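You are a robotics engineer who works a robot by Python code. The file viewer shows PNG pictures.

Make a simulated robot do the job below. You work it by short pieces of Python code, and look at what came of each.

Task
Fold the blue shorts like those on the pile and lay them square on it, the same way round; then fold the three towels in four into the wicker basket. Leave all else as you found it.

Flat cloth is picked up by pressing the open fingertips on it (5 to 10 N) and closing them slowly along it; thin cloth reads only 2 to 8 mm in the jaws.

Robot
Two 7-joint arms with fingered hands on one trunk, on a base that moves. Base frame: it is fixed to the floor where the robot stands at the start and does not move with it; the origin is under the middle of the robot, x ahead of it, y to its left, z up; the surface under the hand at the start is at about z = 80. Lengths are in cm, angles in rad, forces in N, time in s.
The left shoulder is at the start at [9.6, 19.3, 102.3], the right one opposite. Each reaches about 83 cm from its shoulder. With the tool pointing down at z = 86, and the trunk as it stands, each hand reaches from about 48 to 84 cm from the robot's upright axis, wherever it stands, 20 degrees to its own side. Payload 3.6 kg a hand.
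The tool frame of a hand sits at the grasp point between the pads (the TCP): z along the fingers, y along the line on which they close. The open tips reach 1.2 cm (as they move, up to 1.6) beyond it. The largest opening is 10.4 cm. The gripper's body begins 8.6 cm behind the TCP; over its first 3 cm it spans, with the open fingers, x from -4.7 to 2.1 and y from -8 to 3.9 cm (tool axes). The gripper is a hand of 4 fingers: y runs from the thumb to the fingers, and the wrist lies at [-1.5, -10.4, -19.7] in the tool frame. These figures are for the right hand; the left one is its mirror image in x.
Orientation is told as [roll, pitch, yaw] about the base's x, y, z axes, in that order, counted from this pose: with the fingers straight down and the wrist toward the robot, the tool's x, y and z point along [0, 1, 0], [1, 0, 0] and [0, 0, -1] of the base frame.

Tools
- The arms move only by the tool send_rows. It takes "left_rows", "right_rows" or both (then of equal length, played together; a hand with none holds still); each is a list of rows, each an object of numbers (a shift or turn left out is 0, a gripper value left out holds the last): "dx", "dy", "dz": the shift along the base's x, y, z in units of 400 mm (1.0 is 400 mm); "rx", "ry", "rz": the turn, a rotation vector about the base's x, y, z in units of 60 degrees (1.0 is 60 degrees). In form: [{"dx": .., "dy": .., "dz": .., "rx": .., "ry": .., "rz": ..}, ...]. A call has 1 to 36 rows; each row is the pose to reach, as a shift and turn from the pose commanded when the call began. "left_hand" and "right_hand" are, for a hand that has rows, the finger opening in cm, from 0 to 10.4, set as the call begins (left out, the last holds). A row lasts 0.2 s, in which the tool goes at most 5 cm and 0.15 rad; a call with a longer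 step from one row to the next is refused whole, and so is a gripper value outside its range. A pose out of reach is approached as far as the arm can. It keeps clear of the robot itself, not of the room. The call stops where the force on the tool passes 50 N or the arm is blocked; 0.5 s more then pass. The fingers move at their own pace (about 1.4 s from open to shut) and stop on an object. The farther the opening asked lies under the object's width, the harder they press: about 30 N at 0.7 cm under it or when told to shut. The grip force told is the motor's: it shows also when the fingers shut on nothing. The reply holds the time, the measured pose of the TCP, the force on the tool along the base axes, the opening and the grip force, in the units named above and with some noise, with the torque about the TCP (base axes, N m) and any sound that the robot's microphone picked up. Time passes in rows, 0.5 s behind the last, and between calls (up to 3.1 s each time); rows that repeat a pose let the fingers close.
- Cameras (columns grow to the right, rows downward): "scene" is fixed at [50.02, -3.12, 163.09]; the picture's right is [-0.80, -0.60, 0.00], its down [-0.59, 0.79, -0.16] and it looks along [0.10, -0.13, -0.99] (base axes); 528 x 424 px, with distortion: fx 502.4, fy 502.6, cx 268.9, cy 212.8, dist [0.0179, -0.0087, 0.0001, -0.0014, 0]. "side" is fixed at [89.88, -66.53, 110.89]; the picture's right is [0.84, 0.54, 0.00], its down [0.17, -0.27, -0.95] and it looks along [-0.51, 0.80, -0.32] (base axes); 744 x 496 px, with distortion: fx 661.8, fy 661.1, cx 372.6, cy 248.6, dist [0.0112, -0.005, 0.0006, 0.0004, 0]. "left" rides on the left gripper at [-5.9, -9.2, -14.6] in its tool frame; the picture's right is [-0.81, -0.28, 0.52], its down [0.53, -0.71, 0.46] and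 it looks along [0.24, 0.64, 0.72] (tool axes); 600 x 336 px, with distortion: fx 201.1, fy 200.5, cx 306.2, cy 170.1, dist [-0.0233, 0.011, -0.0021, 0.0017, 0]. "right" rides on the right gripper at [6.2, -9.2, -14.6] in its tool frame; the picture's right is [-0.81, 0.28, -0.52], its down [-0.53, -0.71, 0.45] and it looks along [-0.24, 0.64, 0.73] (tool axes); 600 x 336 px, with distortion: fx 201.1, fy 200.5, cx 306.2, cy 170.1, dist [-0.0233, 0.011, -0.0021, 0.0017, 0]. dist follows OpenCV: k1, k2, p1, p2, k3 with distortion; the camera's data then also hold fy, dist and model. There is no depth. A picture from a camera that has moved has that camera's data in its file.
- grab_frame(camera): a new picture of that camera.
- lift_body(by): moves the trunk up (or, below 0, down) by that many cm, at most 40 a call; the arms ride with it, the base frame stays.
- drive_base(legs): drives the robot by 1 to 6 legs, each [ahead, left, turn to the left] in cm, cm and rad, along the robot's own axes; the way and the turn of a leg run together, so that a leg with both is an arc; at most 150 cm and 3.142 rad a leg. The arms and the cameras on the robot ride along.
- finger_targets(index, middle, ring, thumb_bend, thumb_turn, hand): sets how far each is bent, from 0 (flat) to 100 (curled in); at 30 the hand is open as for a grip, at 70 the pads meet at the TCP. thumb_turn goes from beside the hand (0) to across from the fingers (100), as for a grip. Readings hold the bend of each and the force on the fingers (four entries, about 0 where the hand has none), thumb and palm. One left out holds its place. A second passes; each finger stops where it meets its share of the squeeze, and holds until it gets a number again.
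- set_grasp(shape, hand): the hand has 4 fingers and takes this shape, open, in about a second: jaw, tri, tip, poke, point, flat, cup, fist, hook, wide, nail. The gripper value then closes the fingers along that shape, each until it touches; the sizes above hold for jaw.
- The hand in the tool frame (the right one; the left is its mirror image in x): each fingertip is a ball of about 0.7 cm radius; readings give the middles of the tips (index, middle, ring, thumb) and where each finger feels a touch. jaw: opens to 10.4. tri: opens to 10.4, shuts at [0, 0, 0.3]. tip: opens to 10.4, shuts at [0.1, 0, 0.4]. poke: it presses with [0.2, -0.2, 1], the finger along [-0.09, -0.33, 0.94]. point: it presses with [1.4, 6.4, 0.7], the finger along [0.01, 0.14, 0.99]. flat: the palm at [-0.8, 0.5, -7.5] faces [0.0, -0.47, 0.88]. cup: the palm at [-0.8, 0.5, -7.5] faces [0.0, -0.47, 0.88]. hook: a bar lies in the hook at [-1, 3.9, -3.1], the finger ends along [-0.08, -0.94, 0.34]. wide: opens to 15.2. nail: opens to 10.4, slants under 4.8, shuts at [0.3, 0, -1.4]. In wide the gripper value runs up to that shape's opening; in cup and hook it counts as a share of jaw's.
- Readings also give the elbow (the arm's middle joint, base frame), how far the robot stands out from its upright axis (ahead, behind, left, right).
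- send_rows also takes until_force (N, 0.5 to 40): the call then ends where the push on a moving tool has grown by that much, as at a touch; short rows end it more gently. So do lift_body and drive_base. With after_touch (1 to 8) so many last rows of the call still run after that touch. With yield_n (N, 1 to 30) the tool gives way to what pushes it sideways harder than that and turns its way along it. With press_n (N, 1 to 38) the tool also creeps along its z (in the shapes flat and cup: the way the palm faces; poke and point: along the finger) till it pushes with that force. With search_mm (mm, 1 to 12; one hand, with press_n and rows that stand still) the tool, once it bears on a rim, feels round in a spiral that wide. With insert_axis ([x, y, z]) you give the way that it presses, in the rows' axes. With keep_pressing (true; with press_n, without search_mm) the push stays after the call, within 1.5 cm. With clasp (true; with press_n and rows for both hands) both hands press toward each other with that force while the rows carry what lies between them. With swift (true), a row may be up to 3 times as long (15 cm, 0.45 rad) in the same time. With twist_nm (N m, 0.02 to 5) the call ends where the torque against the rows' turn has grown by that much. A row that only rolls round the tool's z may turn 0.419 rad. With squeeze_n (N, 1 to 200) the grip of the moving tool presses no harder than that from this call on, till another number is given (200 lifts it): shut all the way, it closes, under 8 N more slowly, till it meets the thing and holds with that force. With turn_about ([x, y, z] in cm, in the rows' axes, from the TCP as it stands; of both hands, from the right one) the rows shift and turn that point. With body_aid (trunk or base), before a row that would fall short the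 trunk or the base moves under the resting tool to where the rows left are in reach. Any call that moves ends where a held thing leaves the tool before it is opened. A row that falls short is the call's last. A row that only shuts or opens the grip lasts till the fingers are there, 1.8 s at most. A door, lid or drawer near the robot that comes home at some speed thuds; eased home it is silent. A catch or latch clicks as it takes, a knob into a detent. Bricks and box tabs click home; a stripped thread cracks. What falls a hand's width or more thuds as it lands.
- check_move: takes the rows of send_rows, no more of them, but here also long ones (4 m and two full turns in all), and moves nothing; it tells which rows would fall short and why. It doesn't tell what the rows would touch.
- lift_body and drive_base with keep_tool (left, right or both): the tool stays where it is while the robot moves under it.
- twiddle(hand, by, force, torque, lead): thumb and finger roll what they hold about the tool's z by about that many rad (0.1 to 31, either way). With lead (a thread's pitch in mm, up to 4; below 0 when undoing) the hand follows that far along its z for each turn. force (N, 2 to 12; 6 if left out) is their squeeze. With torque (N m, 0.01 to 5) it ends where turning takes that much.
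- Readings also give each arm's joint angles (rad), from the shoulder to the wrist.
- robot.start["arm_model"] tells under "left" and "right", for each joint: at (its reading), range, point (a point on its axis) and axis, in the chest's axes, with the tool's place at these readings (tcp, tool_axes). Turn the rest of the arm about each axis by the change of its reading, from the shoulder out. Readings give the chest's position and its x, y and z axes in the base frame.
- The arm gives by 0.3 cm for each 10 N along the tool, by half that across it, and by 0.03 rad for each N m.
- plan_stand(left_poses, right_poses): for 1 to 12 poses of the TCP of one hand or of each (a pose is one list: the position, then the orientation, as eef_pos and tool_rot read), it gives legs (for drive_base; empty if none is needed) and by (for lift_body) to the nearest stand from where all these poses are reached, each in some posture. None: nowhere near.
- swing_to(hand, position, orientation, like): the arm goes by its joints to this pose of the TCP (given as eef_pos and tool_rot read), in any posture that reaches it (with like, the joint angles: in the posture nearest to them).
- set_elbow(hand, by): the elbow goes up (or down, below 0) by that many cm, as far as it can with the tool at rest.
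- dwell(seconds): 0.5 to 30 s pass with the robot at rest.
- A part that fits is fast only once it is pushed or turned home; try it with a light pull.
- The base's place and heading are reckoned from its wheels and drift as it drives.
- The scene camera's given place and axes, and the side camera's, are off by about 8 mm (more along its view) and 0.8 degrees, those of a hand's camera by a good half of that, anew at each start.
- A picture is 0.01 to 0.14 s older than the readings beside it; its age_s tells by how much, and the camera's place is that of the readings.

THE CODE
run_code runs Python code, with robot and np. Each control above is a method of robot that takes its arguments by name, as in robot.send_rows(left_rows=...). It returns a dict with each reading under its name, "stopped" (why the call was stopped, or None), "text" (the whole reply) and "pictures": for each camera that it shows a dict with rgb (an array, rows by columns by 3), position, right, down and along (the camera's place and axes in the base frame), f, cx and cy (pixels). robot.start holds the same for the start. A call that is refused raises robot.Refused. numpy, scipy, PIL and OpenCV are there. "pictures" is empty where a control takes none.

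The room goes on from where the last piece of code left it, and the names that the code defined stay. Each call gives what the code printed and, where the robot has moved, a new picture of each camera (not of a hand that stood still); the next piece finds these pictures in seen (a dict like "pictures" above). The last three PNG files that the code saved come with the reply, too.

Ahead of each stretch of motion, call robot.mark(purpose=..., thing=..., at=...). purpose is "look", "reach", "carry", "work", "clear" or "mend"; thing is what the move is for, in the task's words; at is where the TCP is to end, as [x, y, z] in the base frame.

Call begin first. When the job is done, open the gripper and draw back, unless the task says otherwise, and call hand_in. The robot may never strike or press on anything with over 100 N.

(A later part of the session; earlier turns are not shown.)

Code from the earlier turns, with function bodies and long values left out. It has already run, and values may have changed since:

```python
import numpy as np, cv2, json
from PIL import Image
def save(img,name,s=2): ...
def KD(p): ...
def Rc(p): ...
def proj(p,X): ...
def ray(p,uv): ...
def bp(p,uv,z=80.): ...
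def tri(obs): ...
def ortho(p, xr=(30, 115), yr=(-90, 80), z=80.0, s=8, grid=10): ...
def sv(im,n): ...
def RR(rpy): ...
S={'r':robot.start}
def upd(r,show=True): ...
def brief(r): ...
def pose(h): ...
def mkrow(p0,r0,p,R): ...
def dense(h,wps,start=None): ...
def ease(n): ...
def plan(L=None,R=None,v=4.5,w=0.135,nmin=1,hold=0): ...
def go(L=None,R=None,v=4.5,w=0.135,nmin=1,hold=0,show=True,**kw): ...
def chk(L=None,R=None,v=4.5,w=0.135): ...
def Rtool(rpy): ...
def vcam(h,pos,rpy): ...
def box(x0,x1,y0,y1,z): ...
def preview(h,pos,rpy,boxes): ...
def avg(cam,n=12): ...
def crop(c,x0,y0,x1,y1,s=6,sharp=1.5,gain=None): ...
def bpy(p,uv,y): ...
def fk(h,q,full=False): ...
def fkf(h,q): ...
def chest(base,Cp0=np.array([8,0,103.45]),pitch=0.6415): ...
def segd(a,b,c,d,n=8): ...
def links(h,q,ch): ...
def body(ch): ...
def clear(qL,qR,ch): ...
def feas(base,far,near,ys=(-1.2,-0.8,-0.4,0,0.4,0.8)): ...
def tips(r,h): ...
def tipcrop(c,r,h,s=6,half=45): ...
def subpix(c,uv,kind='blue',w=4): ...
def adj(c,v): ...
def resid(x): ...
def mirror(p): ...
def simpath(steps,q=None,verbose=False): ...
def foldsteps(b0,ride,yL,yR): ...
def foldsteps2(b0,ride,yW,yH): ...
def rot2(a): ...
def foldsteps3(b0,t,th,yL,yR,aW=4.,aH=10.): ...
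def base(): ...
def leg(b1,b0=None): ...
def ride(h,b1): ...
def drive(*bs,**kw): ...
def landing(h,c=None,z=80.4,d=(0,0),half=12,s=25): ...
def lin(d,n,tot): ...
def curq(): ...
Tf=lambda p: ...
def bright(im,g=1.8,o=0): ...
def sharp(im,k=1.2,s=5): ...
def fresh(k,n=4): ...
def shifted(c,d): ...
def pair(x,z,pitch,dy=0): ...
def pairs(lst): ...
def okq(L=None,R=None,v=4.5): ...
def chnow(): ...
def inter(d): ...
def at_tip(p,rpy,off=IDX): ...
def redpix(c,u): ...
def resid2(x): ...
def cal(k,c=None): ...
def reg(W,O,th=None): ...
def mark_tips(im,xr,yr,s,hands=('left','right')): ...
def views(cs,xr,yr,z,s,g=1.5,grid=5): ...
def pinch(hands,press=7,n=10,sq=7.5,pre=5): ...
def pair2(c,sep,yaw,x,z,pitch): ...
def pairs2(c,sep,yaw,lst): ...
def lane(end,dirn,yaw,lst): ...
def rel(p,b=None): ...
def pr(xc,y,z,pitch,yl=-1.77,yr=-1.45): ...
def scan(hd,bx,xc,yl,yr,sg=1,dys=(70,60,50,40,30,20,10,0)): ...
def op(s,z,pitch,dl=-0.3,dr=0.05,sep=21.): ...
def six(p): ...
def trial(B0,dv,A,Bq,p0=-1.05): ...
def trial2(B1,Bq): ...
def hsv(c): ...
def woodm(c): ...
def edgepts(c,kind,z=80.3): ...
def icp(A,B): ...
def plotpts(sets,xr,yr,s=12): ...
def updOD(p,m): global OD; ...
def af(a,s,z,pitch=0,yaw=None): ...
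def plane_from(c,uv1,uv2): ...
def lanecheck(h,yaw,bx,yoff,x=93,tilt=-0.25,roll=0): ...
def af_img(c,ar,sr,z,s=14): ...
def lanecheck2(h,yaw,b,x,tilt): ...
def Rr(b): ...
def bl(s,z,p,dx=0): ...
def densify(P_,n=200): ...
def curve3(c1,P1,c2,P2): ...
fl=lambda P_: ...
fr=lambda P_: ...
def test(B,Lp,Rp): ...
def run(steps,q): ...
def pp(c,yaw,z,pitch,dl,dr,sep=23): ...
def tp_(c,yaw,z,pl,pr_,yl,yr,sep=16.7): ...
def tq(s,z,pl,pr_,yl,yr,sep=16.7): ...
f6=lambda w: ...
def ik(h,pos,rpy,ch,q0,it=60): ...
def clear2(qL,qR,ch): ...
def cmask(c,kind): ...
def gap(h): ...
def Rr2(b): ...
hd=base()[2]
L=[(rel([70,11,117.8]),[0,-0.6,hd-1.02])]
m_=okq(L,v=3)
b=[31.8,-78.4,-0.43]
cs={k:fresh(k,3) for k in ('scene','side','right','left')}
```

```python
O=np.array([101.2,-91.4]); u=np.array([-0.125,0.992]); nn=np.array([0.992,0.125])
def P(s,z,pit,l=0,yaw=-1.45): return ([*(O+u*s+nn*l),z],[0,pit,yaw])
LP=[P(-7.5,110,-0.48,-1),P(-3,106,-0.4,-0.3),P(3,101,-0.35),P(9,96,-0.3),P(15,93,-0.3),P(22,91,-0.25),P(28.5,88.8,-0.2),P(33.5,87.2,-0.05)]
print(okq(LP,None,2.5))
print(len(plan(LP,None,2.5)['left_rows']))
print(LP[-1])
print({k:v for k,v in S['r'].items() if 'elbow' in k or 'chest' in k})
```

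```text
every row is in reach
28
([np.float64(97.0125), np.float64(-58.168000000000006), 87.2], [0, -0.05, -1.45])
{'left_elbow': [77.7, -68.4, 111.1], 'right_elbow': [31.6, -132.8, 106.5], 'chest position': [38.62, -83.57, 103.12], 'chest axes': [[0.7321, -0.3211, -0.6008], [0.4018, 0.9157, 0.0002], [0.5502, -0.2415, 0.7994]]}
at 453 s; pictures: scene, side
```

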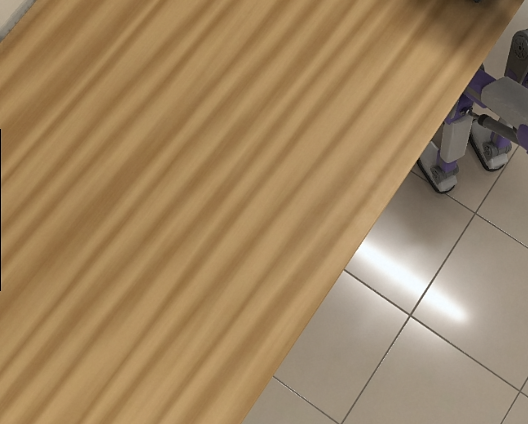

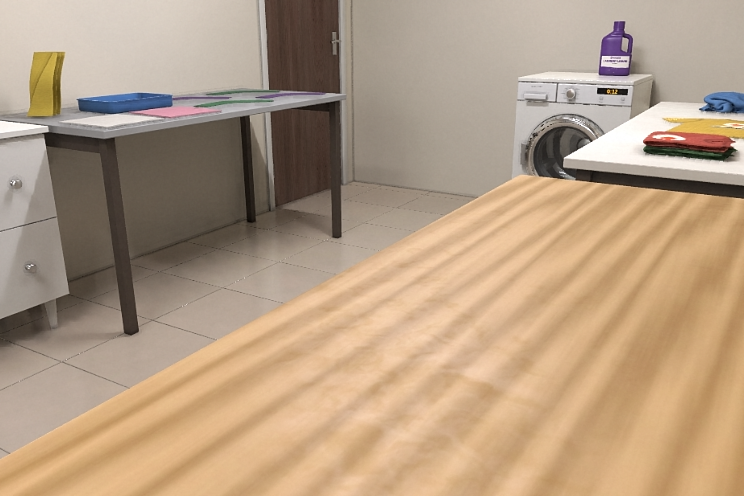

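```python
robot.mark(purpose='carry',thing='teal towel into the wicker basket',at=[float(x) for x in LP[-2][0]])
r=go(LP[:-1],v=2.5,until_force=12) if False else go(LP[:-1],v=2.5)
print(gap('left'))
cs={k:fresh(k,3) for k in ('right','left')}
sv(crop(cs['right'],0,0,300,168,4,0.8),'a.png')
sv(crop(cs['left'],0,0,600,336,2,0.8),'b.png')
```

```text
t 458.3 stopped: None base [31.35, -80.32, -0.414]
  left [97.61, -63.06, 88.8] [0.002, -0.199, -1.445] F [-0.2, -0.4, 0.1] w 0.0 gf 23.8 ff [0.0, 0.0, 0.1, 0.1, 0.0, 0.0] elb [69.8, -44.5, 98.3]
  right [65.83, -121.71, 105.96] [0.0, -0.145, 0.035] F [-0.8, 0.3, -0.1] w 4.21 gf 0.1 ff [0.0, 0.0, 0.1, 0.0, 0.0, 0.0] elb [31.6, -132.8, 106.4]
  >> left joints allow a turn about the tool's z of: [0.698, -4.014] | stops so far: 1
1.96
at 459 s; pictures: scene, left, side, a.png, b.png
```

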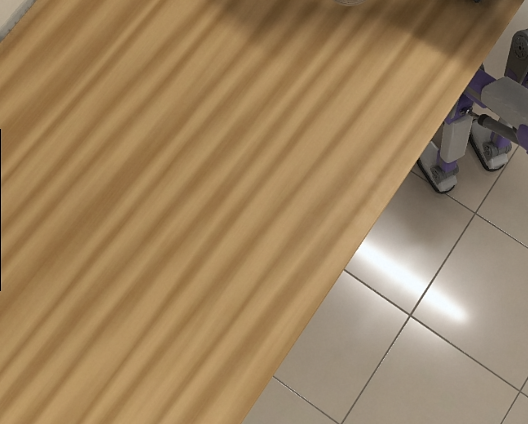

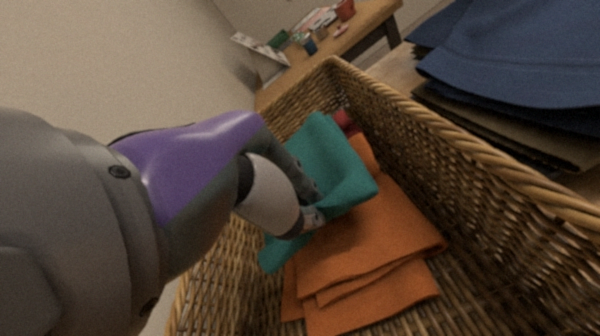

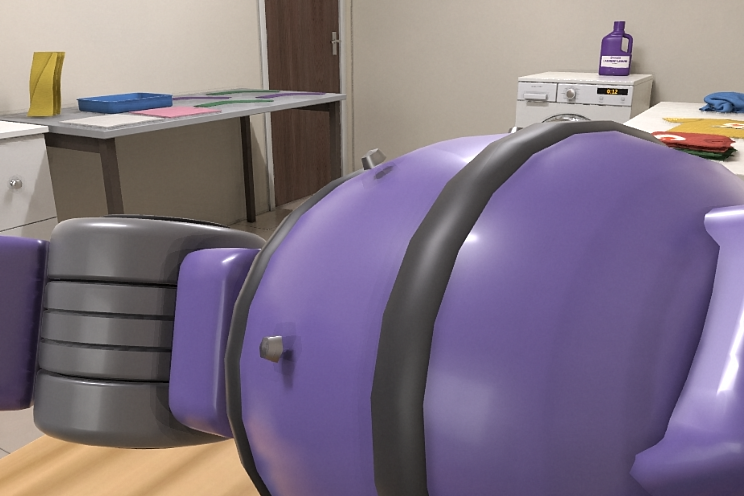

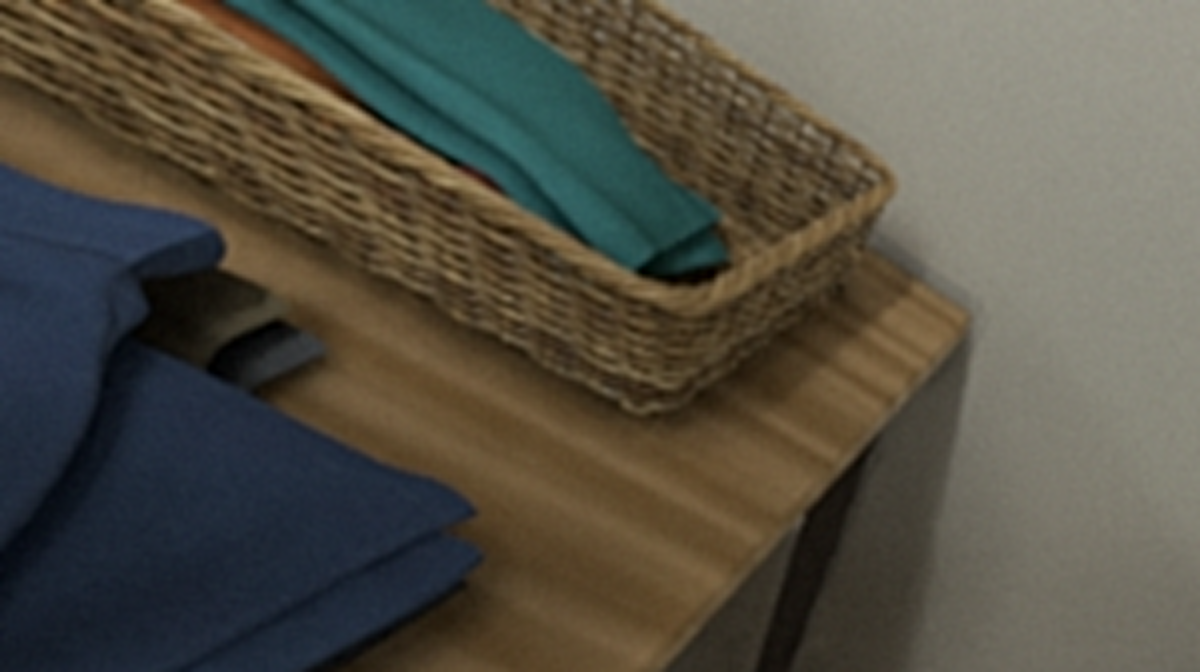

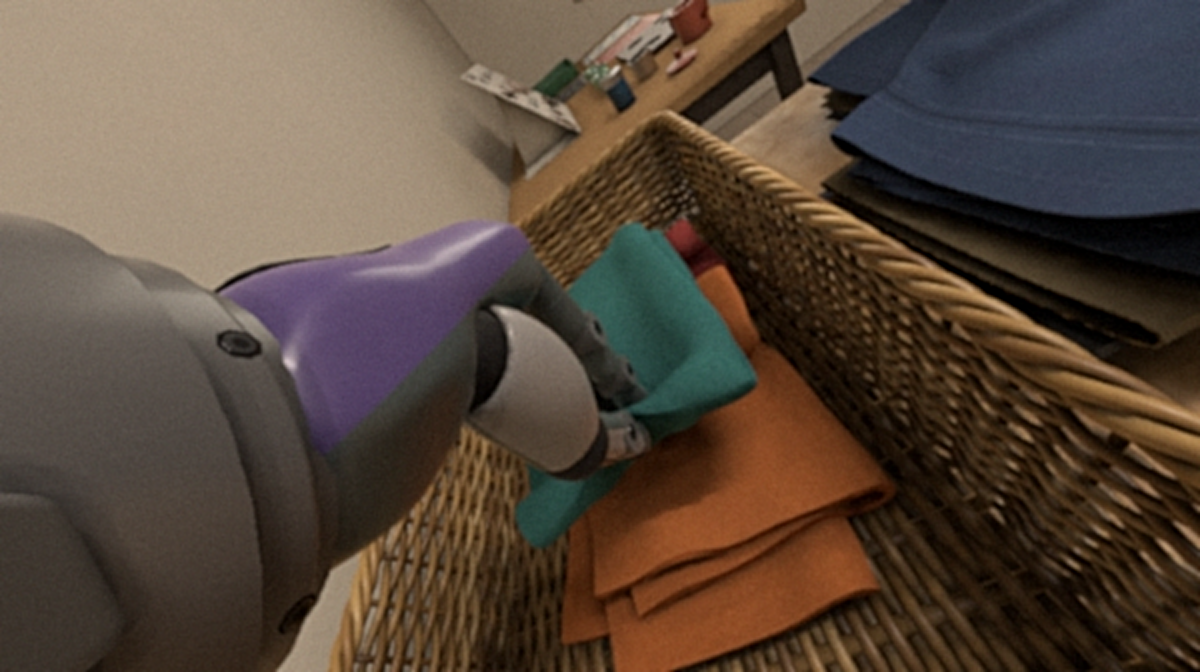

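```python
sv(np.hstack([views([cs['left']],(80,120),(-100,-44),90,12,1.3),views([cs['left']],(80,120),(-100,-44),83,12,1.3)]),'a.png')
sv(np.hstack([views([cs['right']],(80,120),(-100,-44),90,12,1.5),views([cs['right']],(80,120),(-100,-44),87,12,1.5)]),'b.png')
```

```text
at 459 s; pictures: a.png, b.png
```

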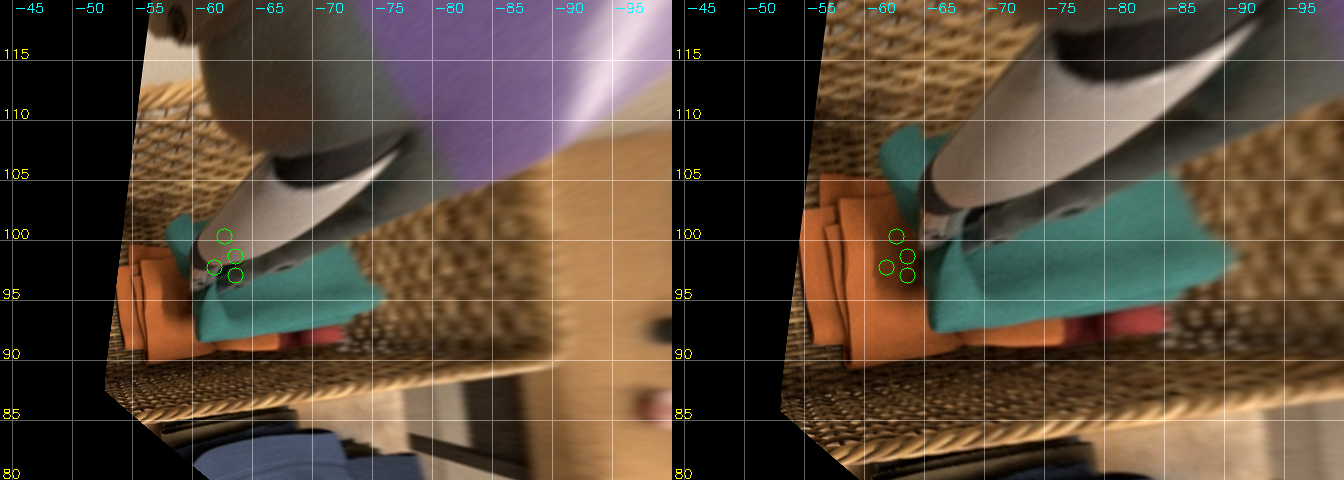

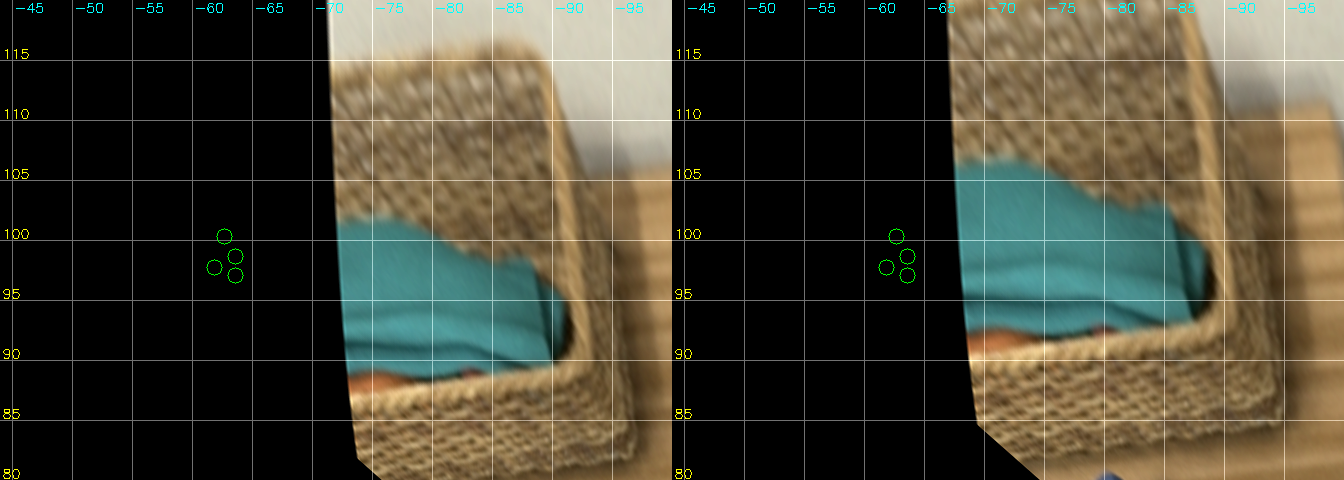

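```python
L1=[P(31,87.6,-0.12),P(32.5,86.2,-0.05)]
robot.mark(purpose='carry',thing='teal towel into the wicker basket',at=[float(x) for x in L1[-1][0]])
r=go(L1,v=1.5,until_force=7)
print(gap('left'))
c=fresh('left',3); sv(crop(c,150,60,500,336,3,0.8),'a.png')
p,o=pose('left')
robot.mark(purpose='clear',thing='teal towel',at=[float(x) for x in p+[0,0,0.3]])
r=go([(p+[0,0,0.3],o)],nmin=3,left_hand=4.6)
print(gap('left'))
cs={k:fresh(k,3) for k in ('right','left')}
sv(crop(cs['right'],0,0,300,168,4,0.8),'c.png')
sv(crop(cs['left'],150,60,500,336,3,0.8),'b.png')
```

```text
t 461.1 stopped: None base [31.35, -80.32, -0.414]
  left [97.14, -59.23, 86.21] [0.0, -0.056, -1.454] F [0.1, -0.5, 0.5] w 0.0 gf 24.2 ff [0.1, 0.1, 0.0, 0.1, 0.0, 0.1] elb [69.3, -43.9, 98.9]
  right [65.82, -121.72, 105.95] [0.0, -0.145, 0.035] F [-0.7, 0.0, -0.3] w 4.21 gf 0.1 ff [0.0, 0.1, 0.0, 0.1, 0.0, 0.0] elb [31.5, -132.8, 106.5]
  >> left joints allow a turn about the tool's z of: [0.698, -4.189] | stops so far: 1
1.91
t 463.0 stopped: None base [31.35, -80.32, -0.414]
  left [97.16, -59.25, 86.53] [0.002, -0.054, -1.454] F [-0.2, 0.1, 0.0] w 4.68 gf 0.2 ff [0.0, 0.1, 0.0, 0.0, 0.1, 0.0] elb [69.4, -44.0, 99.0]
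  right [65.84, -121.71, 105.96] [0.0, -0.145, 0.035] F [-0.6, 0.3, -0.3] w 4.21 gf 0.1 ff [0.0, 0.0, 0.0, 0.1, 0.0, 0.0] elb [31.6, -132.8, 106.5]
  >> left joints allow a turn about the tool's z of: [0.698, -4.014] | stops so far: 1
6.11
at 463 s; pictures: scene, left, side, a.png, c.png, b.png
```

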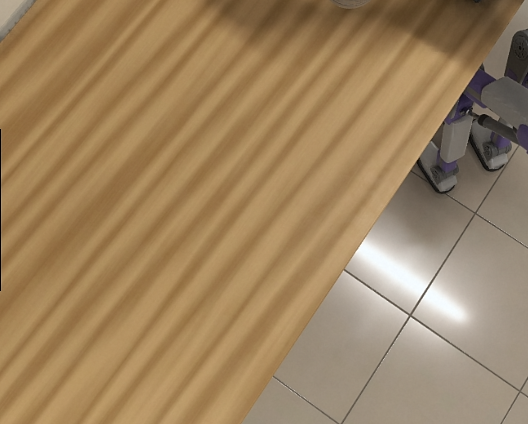

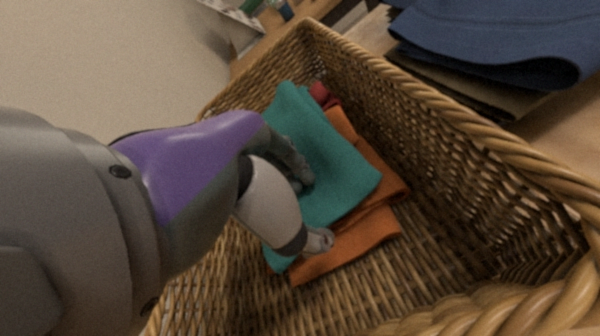

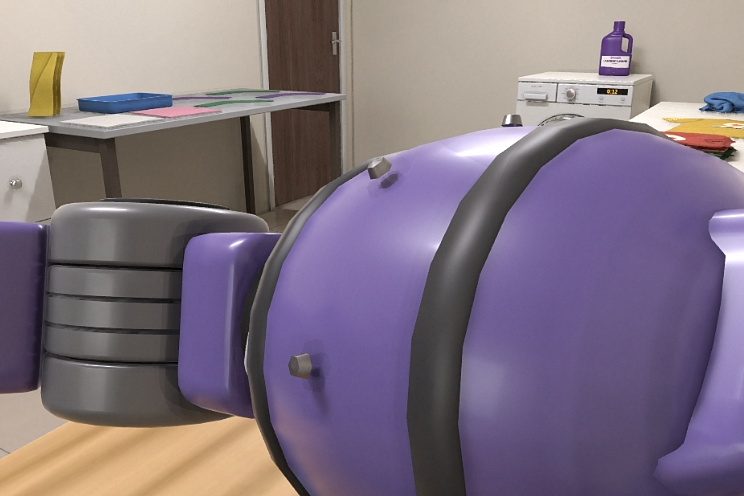

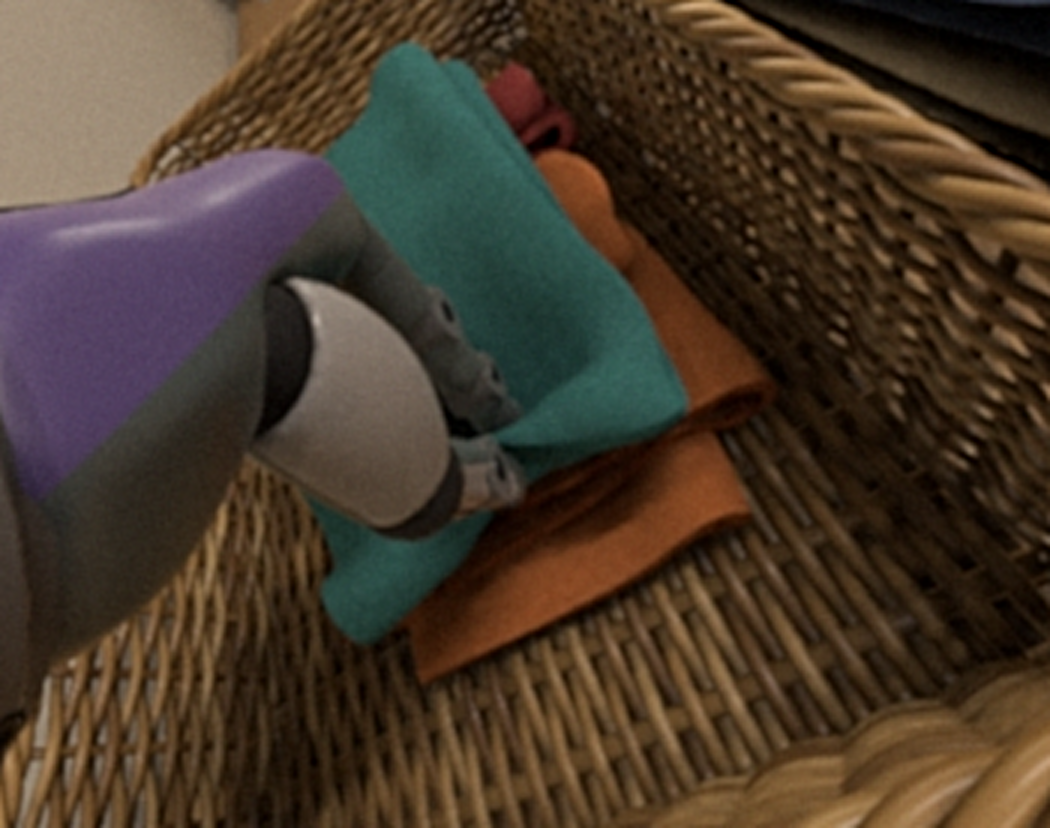

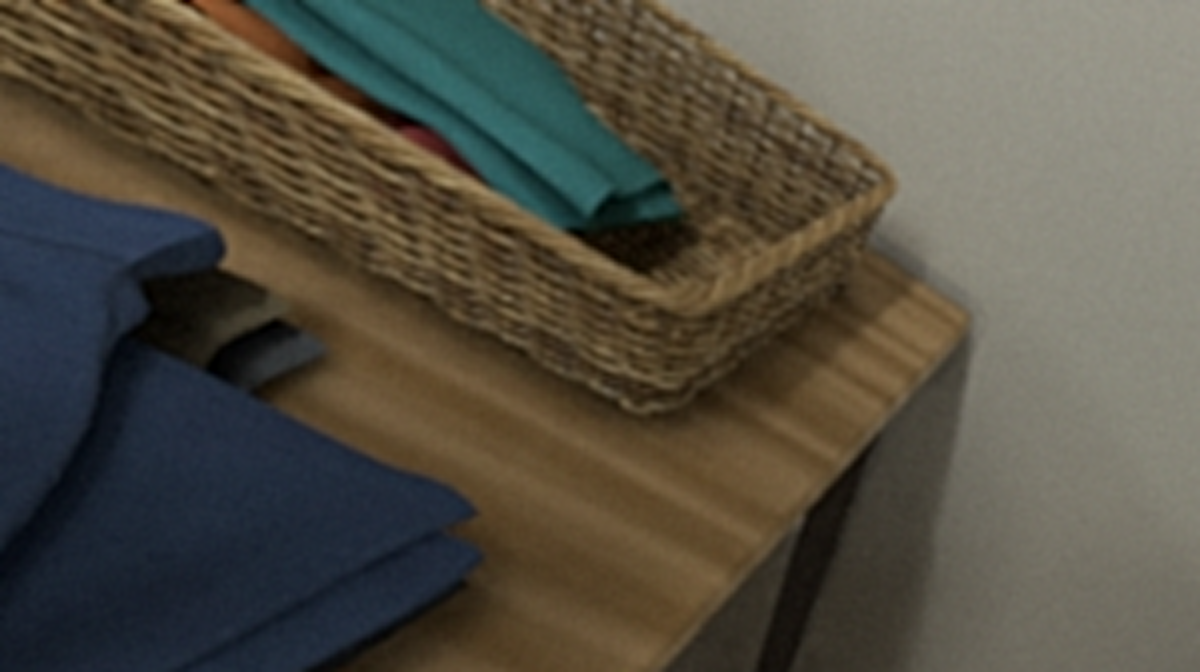

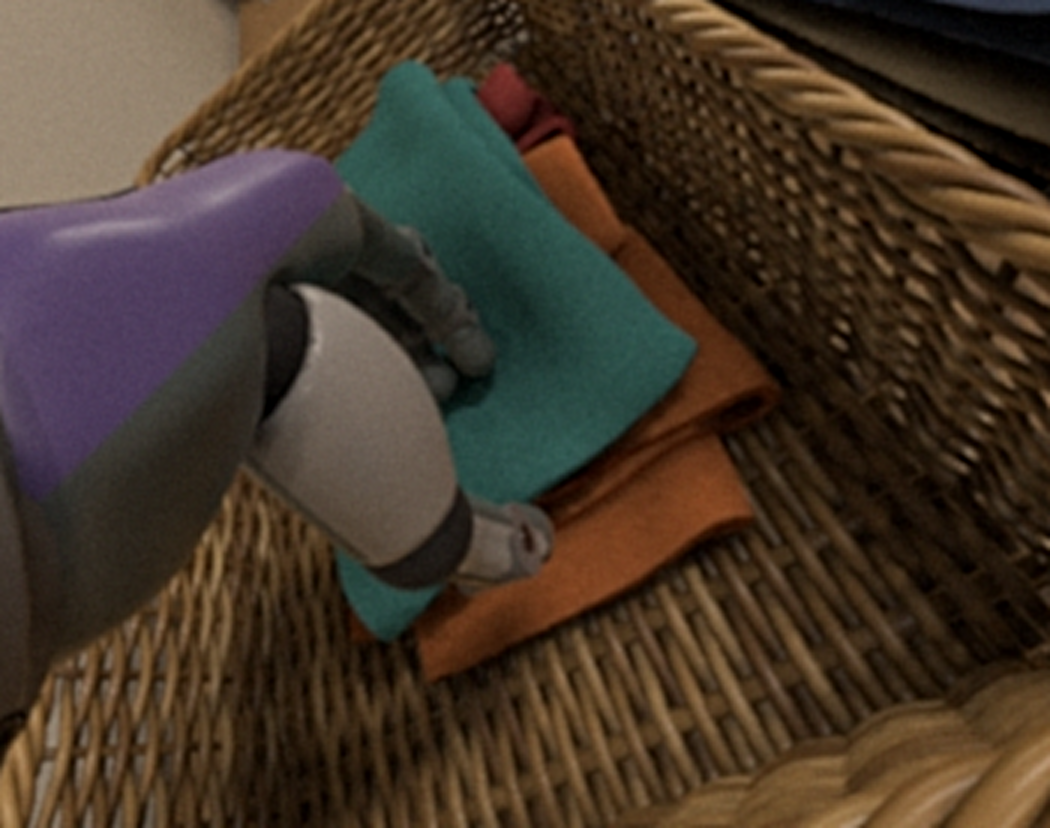

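```python
p,o=pose('left')
L2=[(p+[0,-0.3,5],o),([95,-62,98],[0,-0.1,-1.15]),([89,-68,104],[0,-0.1,-0.6])]
print(okq(L2,None,3.5))
robot.mark(purpose='clear',thing='teal towel',at=[89.,-68.,104.])
r=go(L2,v=3.5)
cs={k:fresh(k,4) for k in ('right','left')}
sv(crop(cs['left'],0,0,600,336,2,0.8),'a.png')
sv(np.hstack([views([cs['left']],(80,120),(-100,-44),85,12,1.3)]),'b.png')
```

```text
every row is in reach
t 465.5 stopped: None base [31.35, -80.32, -0.414]
  left [89.03, -67.96, 104.0] [0.0, -0.101, -0.599] F [0.0, -0.1, -0.3] w 4.68 gf 0.2 ff [0.0, 0.1, 0.0, 0.0, 0.0, 0.0] elb [67.2, -42.0, 103.3]
  right [65.84, -121.72, 105.94] [0.0, -0.145, 0.035] F [-0.5, -0.1, -0.6] w 4.21 gf 0.0 ff [0.0, 0.1, 0.0, 0.0, 0.0, 0.0] elb [31.6, -132.8, 106.4]
  >> left joints allow a turn about the tool's z of: [1.571, -1.222] | stops so far: 1
at 465 s; pictures: scene, left, side, a.png, b.png
```

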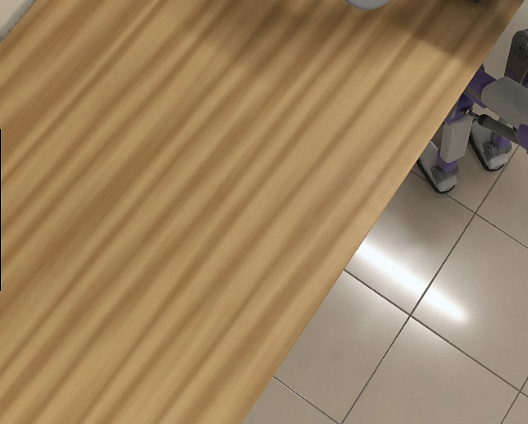

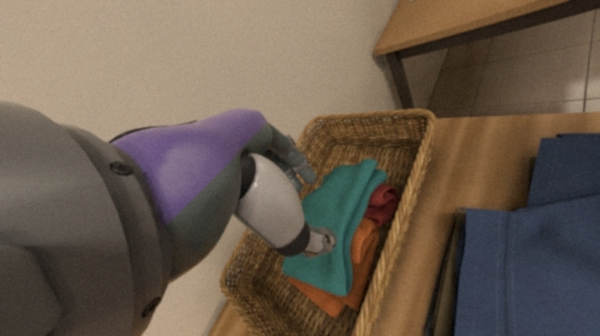

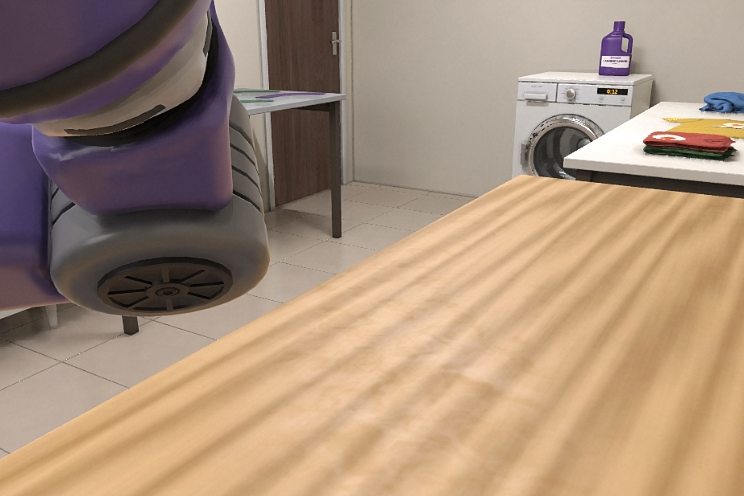

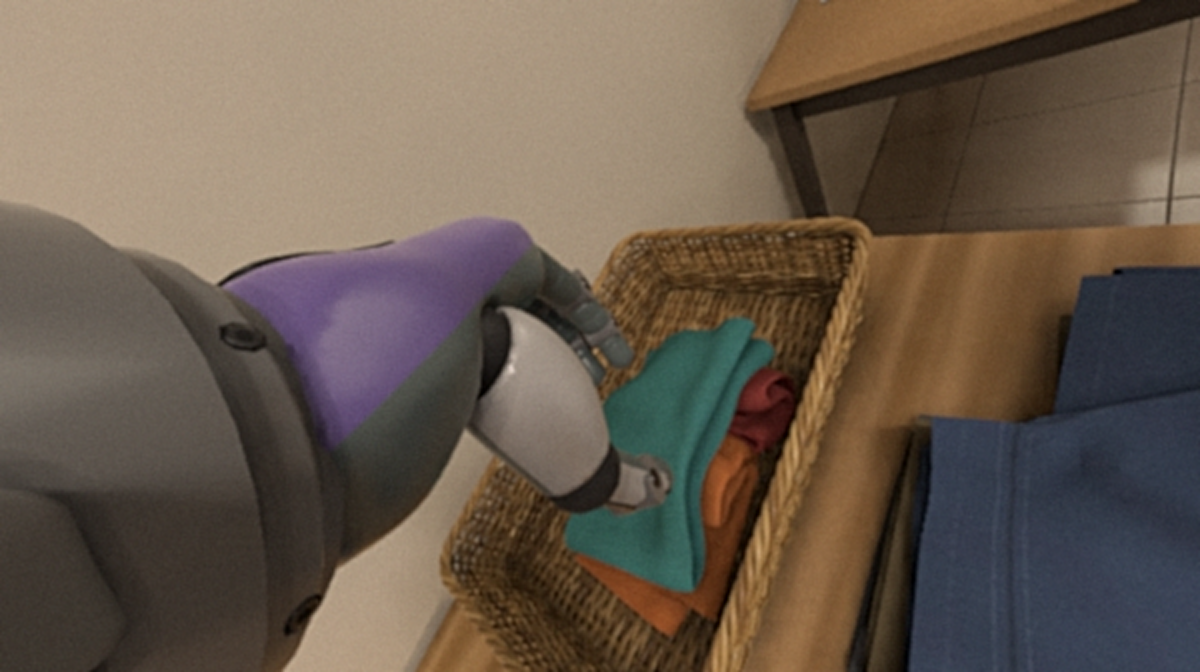

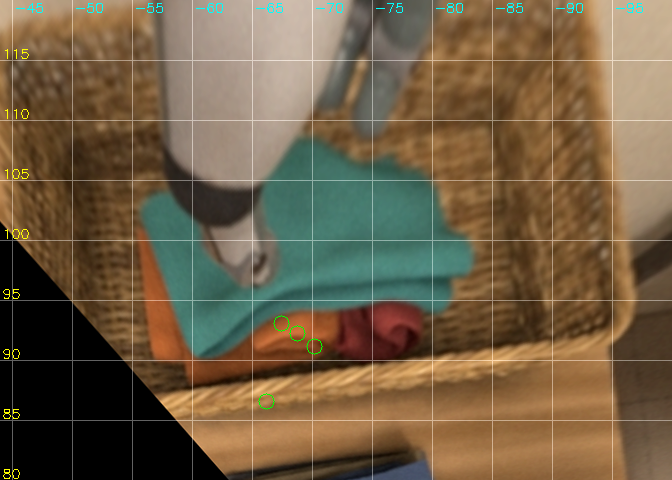

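```python
cs={k:fresh(k,8) for k in ('right','left')}
sv(crop(cs['left'],270,130,430,330,6,1.0,gain=(0,1.5)),'a.png')
sv(crop(cs['right'],20,0,240,110,6,1.0,gain=(0,1.6)),'b.png')
import os; print(sorted(os.listdir('.'))[:60])
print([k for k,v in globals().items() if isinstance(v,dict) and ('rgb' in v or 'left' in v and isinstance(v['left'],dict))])
```

```text
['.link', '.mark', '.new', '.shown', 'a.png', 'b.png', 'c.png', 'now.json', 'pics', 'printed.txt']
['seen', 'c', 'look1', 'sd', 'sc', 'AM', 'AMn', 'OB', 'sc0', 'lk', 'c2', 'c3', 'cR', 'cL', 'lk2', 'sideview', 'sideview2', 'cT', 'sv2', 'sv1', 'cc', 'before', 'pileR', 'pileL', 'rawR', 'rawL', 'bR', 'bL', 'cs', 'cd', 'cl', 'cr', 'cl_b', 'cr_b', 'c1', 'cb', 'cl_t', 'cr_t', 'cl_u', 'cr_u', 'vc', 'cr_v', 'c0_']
at 465 s; pictures: a.png, b.png
```

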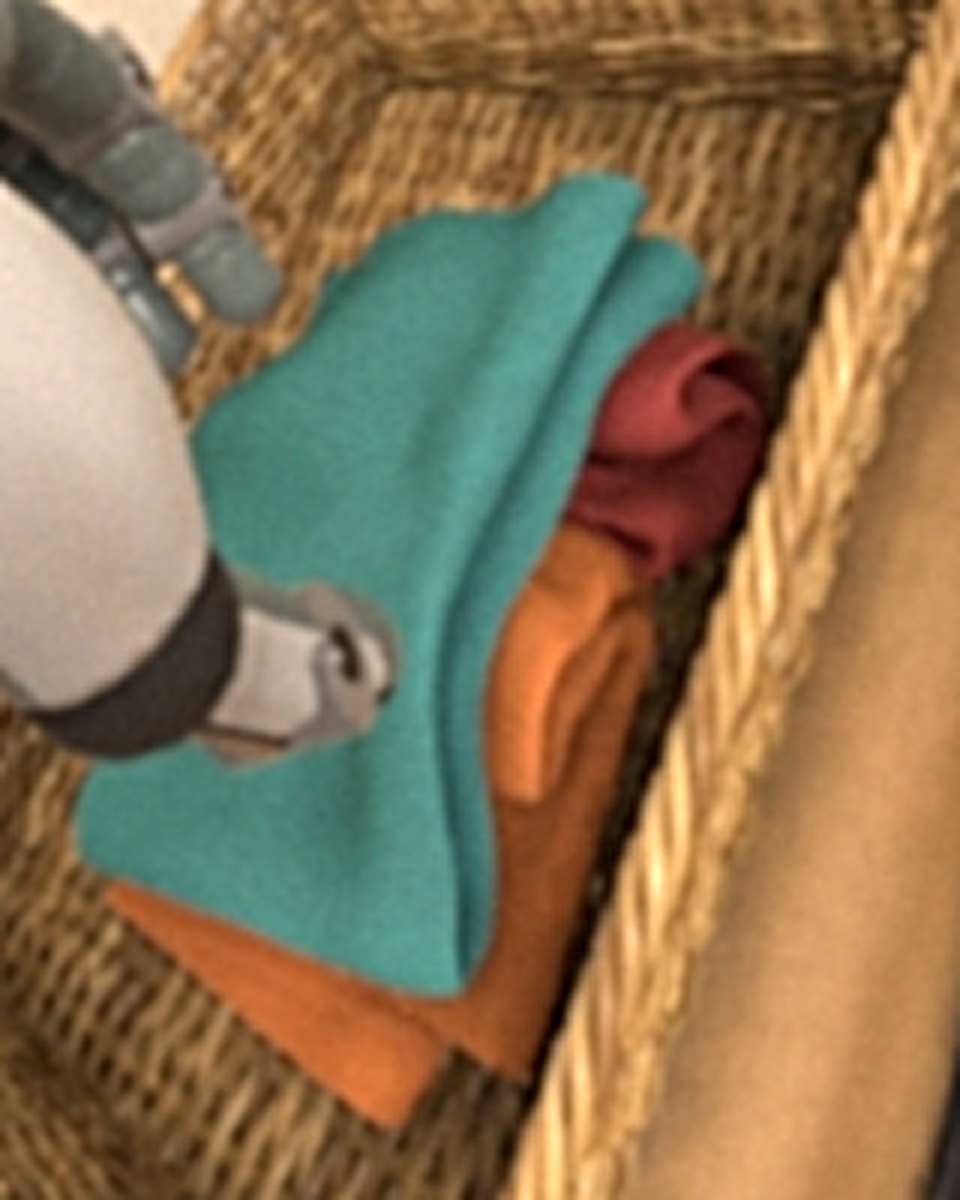

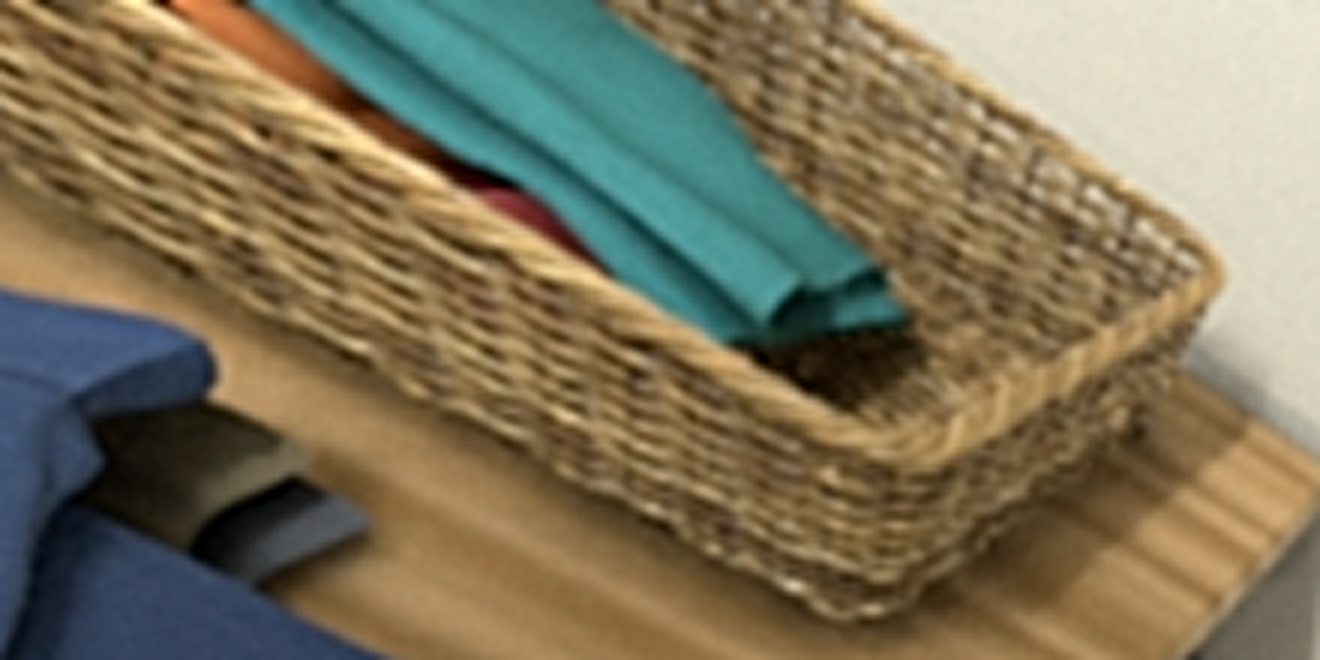

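```python
fs=sorted(os.listdir('pics')); print(len(fs)); print(fs[-60:])
for k in ['cl_b','cr_b','cl_t','cr_t','cl_u','cr_u','cr_v','cb','cd','cl','cr','c1','c0_']:
    v=globals()[k]
    if 'rgb' in v: print(k, np.round(v['position'],1))
```

```text
3836
['967_scene.json', '967_scene.png', '968_scene.json', '968_scene.png', '969_side.json', '969_side.png', '970_side.json', '970_side.png', '971_side.json', '971_side.png', '972_side.json', '972_side.png', '973_side.json', '973_side.png', '974_side.json', '974_side.png', '975_left.json', '975_left.png', '976_left.json', '976_left.png', '977_left.json', '977_left.png', '978_left.json', '978_left.png', '979_left.json', '979_left.png', '980_left.json', '980_left.png', '981_right.json', '981_right.png', '982_right.json', '982_right.png', '983_right.json', '983_right.png', '984_right.json', '984_right.png', '985_right.json', '985_right.png', '986_right.json', '986_right.png', '990_scene.json', '990_scene.png', '991_scene.json', '991_scene.png', '992_scene.json', '992_scene.png', '993_scene.json', '993_scene.png', '994_side.json', '994_side.png', '995_side.json', '995_side.png', '996_side.json', '996_side.png', '997_side.json', '997_side.png', '998_left.json', '998_left.png', '999_left.json', '999_left.png']
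cl_b [ 59.2   0.3 106.3]
cr_b [ 56.8 -32.7 114.9]
cl_t [ 52.4  73.4 114.9]
cr_t [ 52.9  37.9 115. ]
cl_u [ 36.9  60.  115.1]
cr_u [ 64.   37.  114.7]
cr_v [ 87.3  45.7 110.3]
cb [ 72.3 -64.7 114.9]
cd [ 95.  -58.4 111. ]
cl [ 92.  -83.7 124.5]
cr [  54.5 -115.9  119.1]
c1 [60.5 53.6 96.1]
c0_ [60.6 53.5 97.1]
at 465 s; pictures: none, as the robot has not moved
```

```python
import json
ids=sorted([(int(f.split('_')[0]),f[:-5]) for f in fs if f.endswith('.json') and ('left' in f or 'right' in f)])
j=json.load(open('pics/'+ids[-1][1]+'.json')); print(j)
last={}
for i,n in ids:
    j=json.load(open('pics/'+n+'.json')); k=n.split('_')[1]
    p=np.array(j['position'])
    if k in last and np.linalg.norm(p-last[k])<0.5: continue
    last[k]=p
    if p[1]<-40 and p[0]>65: print(n,p.round(1))
```

```text
{'position': [77.02, -66.92, 117.43], 'right': [-0.6392, -0.5443, -0.5433], 'down': [-0.2464, 0.8141, -0.5258], 'along': [0.7286, -0.2023, -0.6545], 'f': 201.1, 'cx': 306.2, 'cy': 170.1, 'fy': 200.5, 'dist': [-0.0233, 0.011, -0.0021, 0.0017, 0], 'model': 'radial', 'age_s': 0.031}
059_left [ 82.2 -41.5  94.9]
073_left [ 82.4 -41.4  94.3]
125_right [ 67.6 -43.3  98.1]
581_right [ 96.1 -71.6 118.6]
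589_left [ 75.2 -53.2 111.5]
608_right [ 98.1 -78.7 100.1]
648_right [ 96.8 -76.4 104.1]
667_right [ 75.1 -80.  115.7]
675_left [ 75.4 -62.2 114.5]
1160_left [ 89.  -76.5 102.2]
1173_left [ 74.6 -57.3 115.9]
1197_left [ 81.8 -64.2  98.5]
1202_left [ 83.4 -61.2  98.3]
1209_left [ 72.2 -64.8 114.9]
1770_left [ 91.8 -83.7 124.5]
1803_left [ 90.  -52.2 101.2]
1808_left [ 89.9 -50.1 100.1]
1825_left [ 77.  -66.9 117.4]
at 465 s; pictures: none, as the robot has not moved
```

```python
def ld(n):
    j=json.load(open('pics/'+n+'.json')); j['rgb']=np.array(Image.open('pics/'+n+'.png').convert('RGB')); return j
ims=[ld(n) for n in ['648_right','667_right','1173_left','1209_left']]
sv(np.vstack([np.hstack([crop(c,100,0,600,336,1.5,0.6,gain=(0,1.3)) for c in ims[:2]]),np.hstack([crop(c,100,0,600,336,1.5,0.6,gain=(0,1.3)) for c in ims[2:]])]),'a.png')
sv(crop(ld('1209_left'),270,110,450,330,5,1.0,gain=(0,1.5)),'b.png')
```

```text
at 465 s; pictures: a.png, b.png
```

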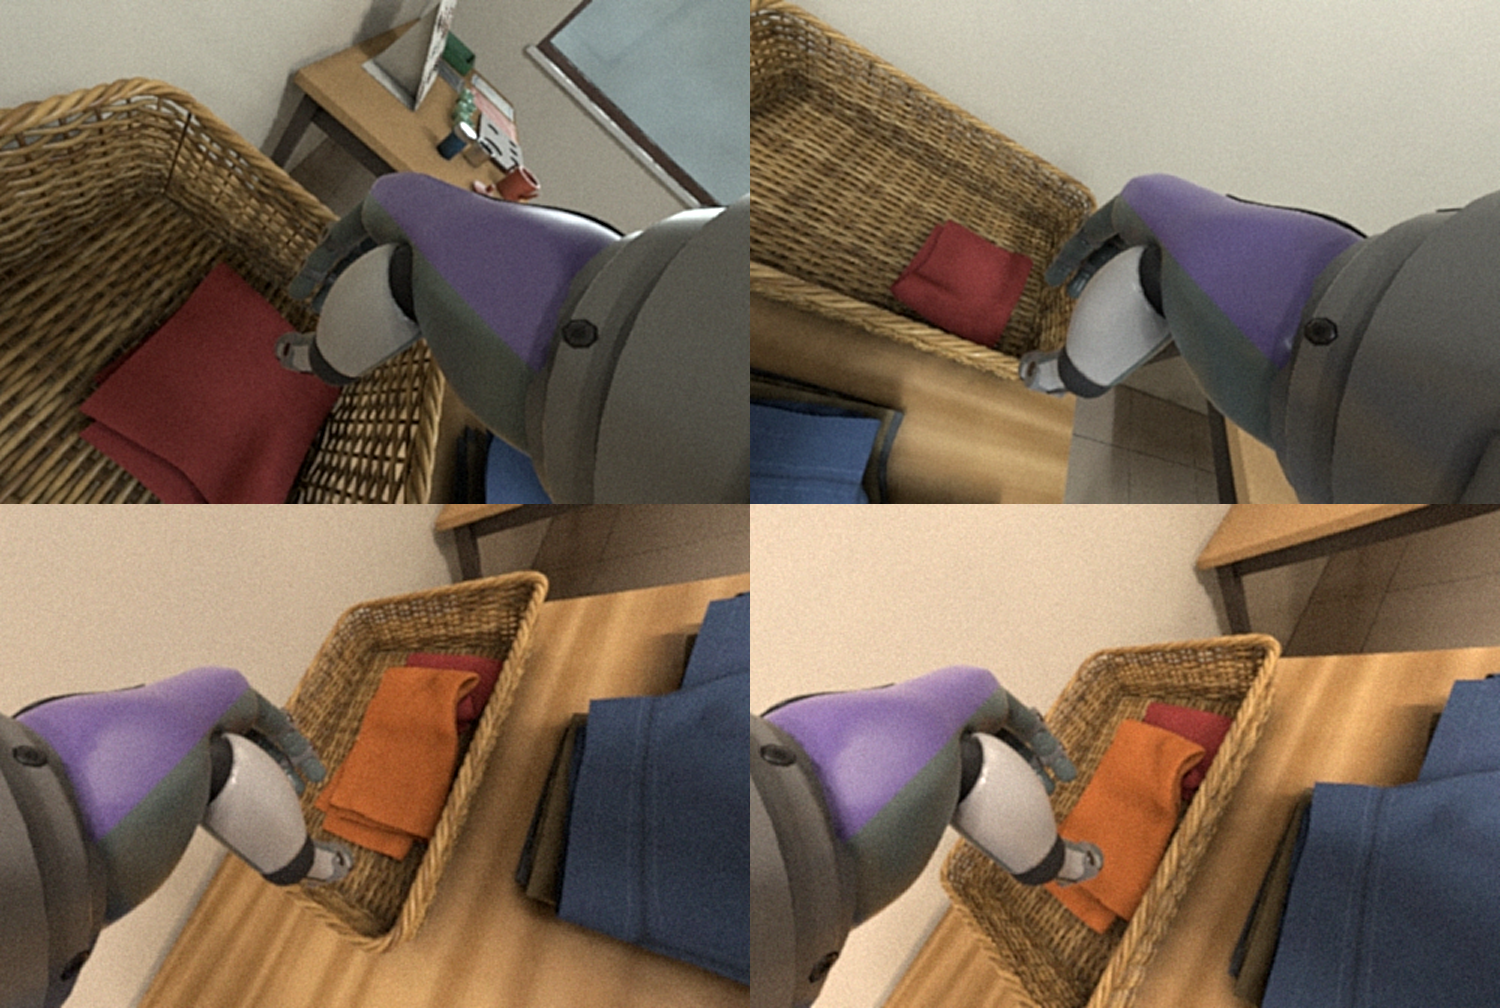

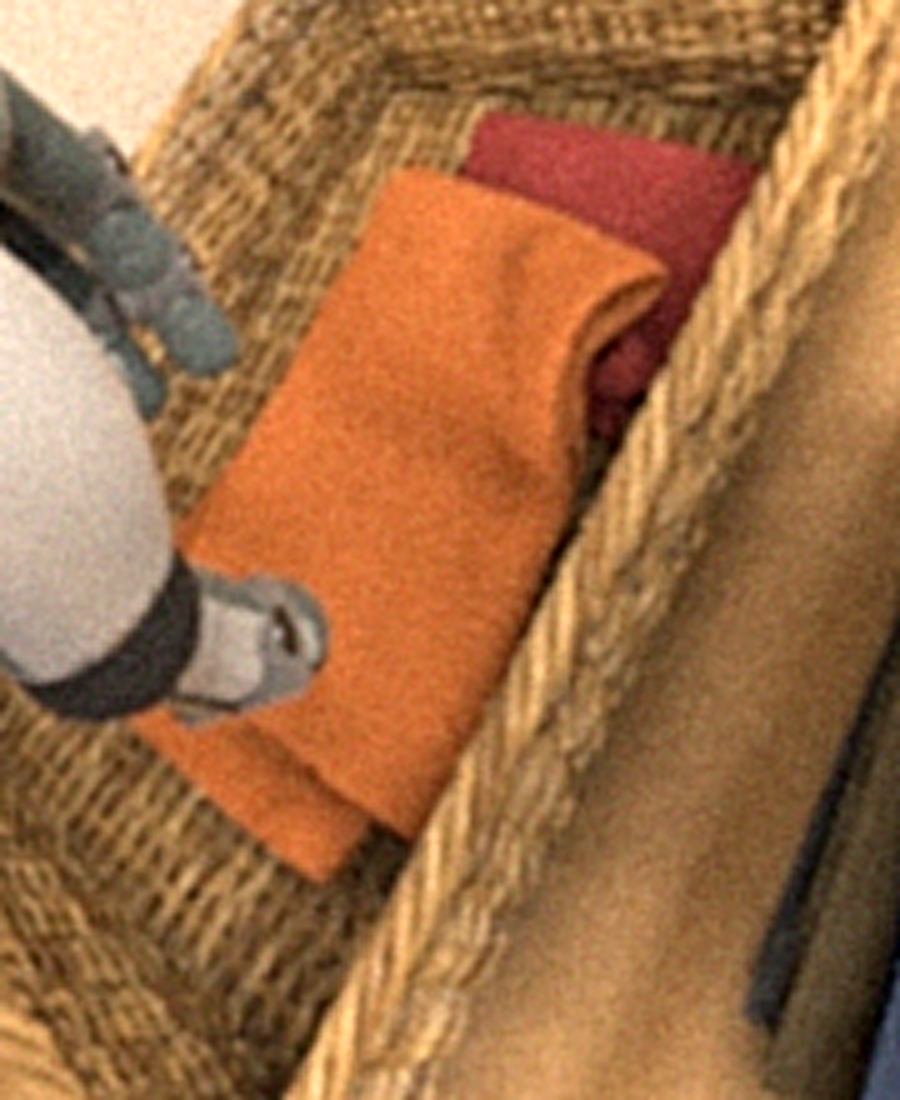

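```python
PLf=P
P={k:cs[k] for k in('left','right')}
import types
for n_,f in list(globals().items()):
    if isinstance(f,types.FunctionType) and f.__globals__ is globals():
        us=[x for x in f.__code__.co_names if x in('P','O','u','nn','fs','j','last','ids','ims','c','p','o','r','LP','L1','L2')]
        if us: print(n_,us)
def ldc(ns,k):
    js=[ld(n) for n in ns]; c=dict(js[-1]); c['f32']=np.mean([x['rgb'].astype(np.float32) for x in js],0); c['rgb']=np.clip(c['f32']+.5,0,255).astype(np.uint8)
    for a in('position','right','down','along'): c[a]=np.array(c[a],float)
    return cal(k,c)
cA=ldc(['1815_left','1816_left','1817_left'],'left'); cB=cs['left']
print(cA['position'],cB['position'])
def gridcrop(c,x0,y0,x1,y1,s,g=1.5,st=10):
    im=crop(c,x0,y0,x1,y1,s,0.8,gain=(0,g)).copy()
    for x in range((x0//st+1)*st,x1,st):
        X=int((x-x0+.5)*s); cv2.line(im,(X,0),(X,8),(255,255,255),1); cv2.putText(im,str(x),(X-12,20),0,0.4,(255,255,0),1)
    for y in range((y0//st+1)*st,y1,st):
        Y=int((y-y0+.5)*s); cv2.line(im,(0,Y),(8,Y),(255,255,255),1); cv2.putText(im,str(y),(10,Y+4),0,0.4,(255,255,0),1)
    return im
sv(gridcrop(cA,240,60,430,300,5),'a.png'); sv(gridcrop(cB,260,140,420,330,6),'b.png')
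```

```text
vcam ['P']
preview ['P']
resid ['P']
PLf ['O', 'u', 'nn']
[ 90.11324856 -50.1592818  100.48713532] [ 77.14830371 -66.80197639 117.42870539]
at 465 s; pictures: a.png, b.png
```

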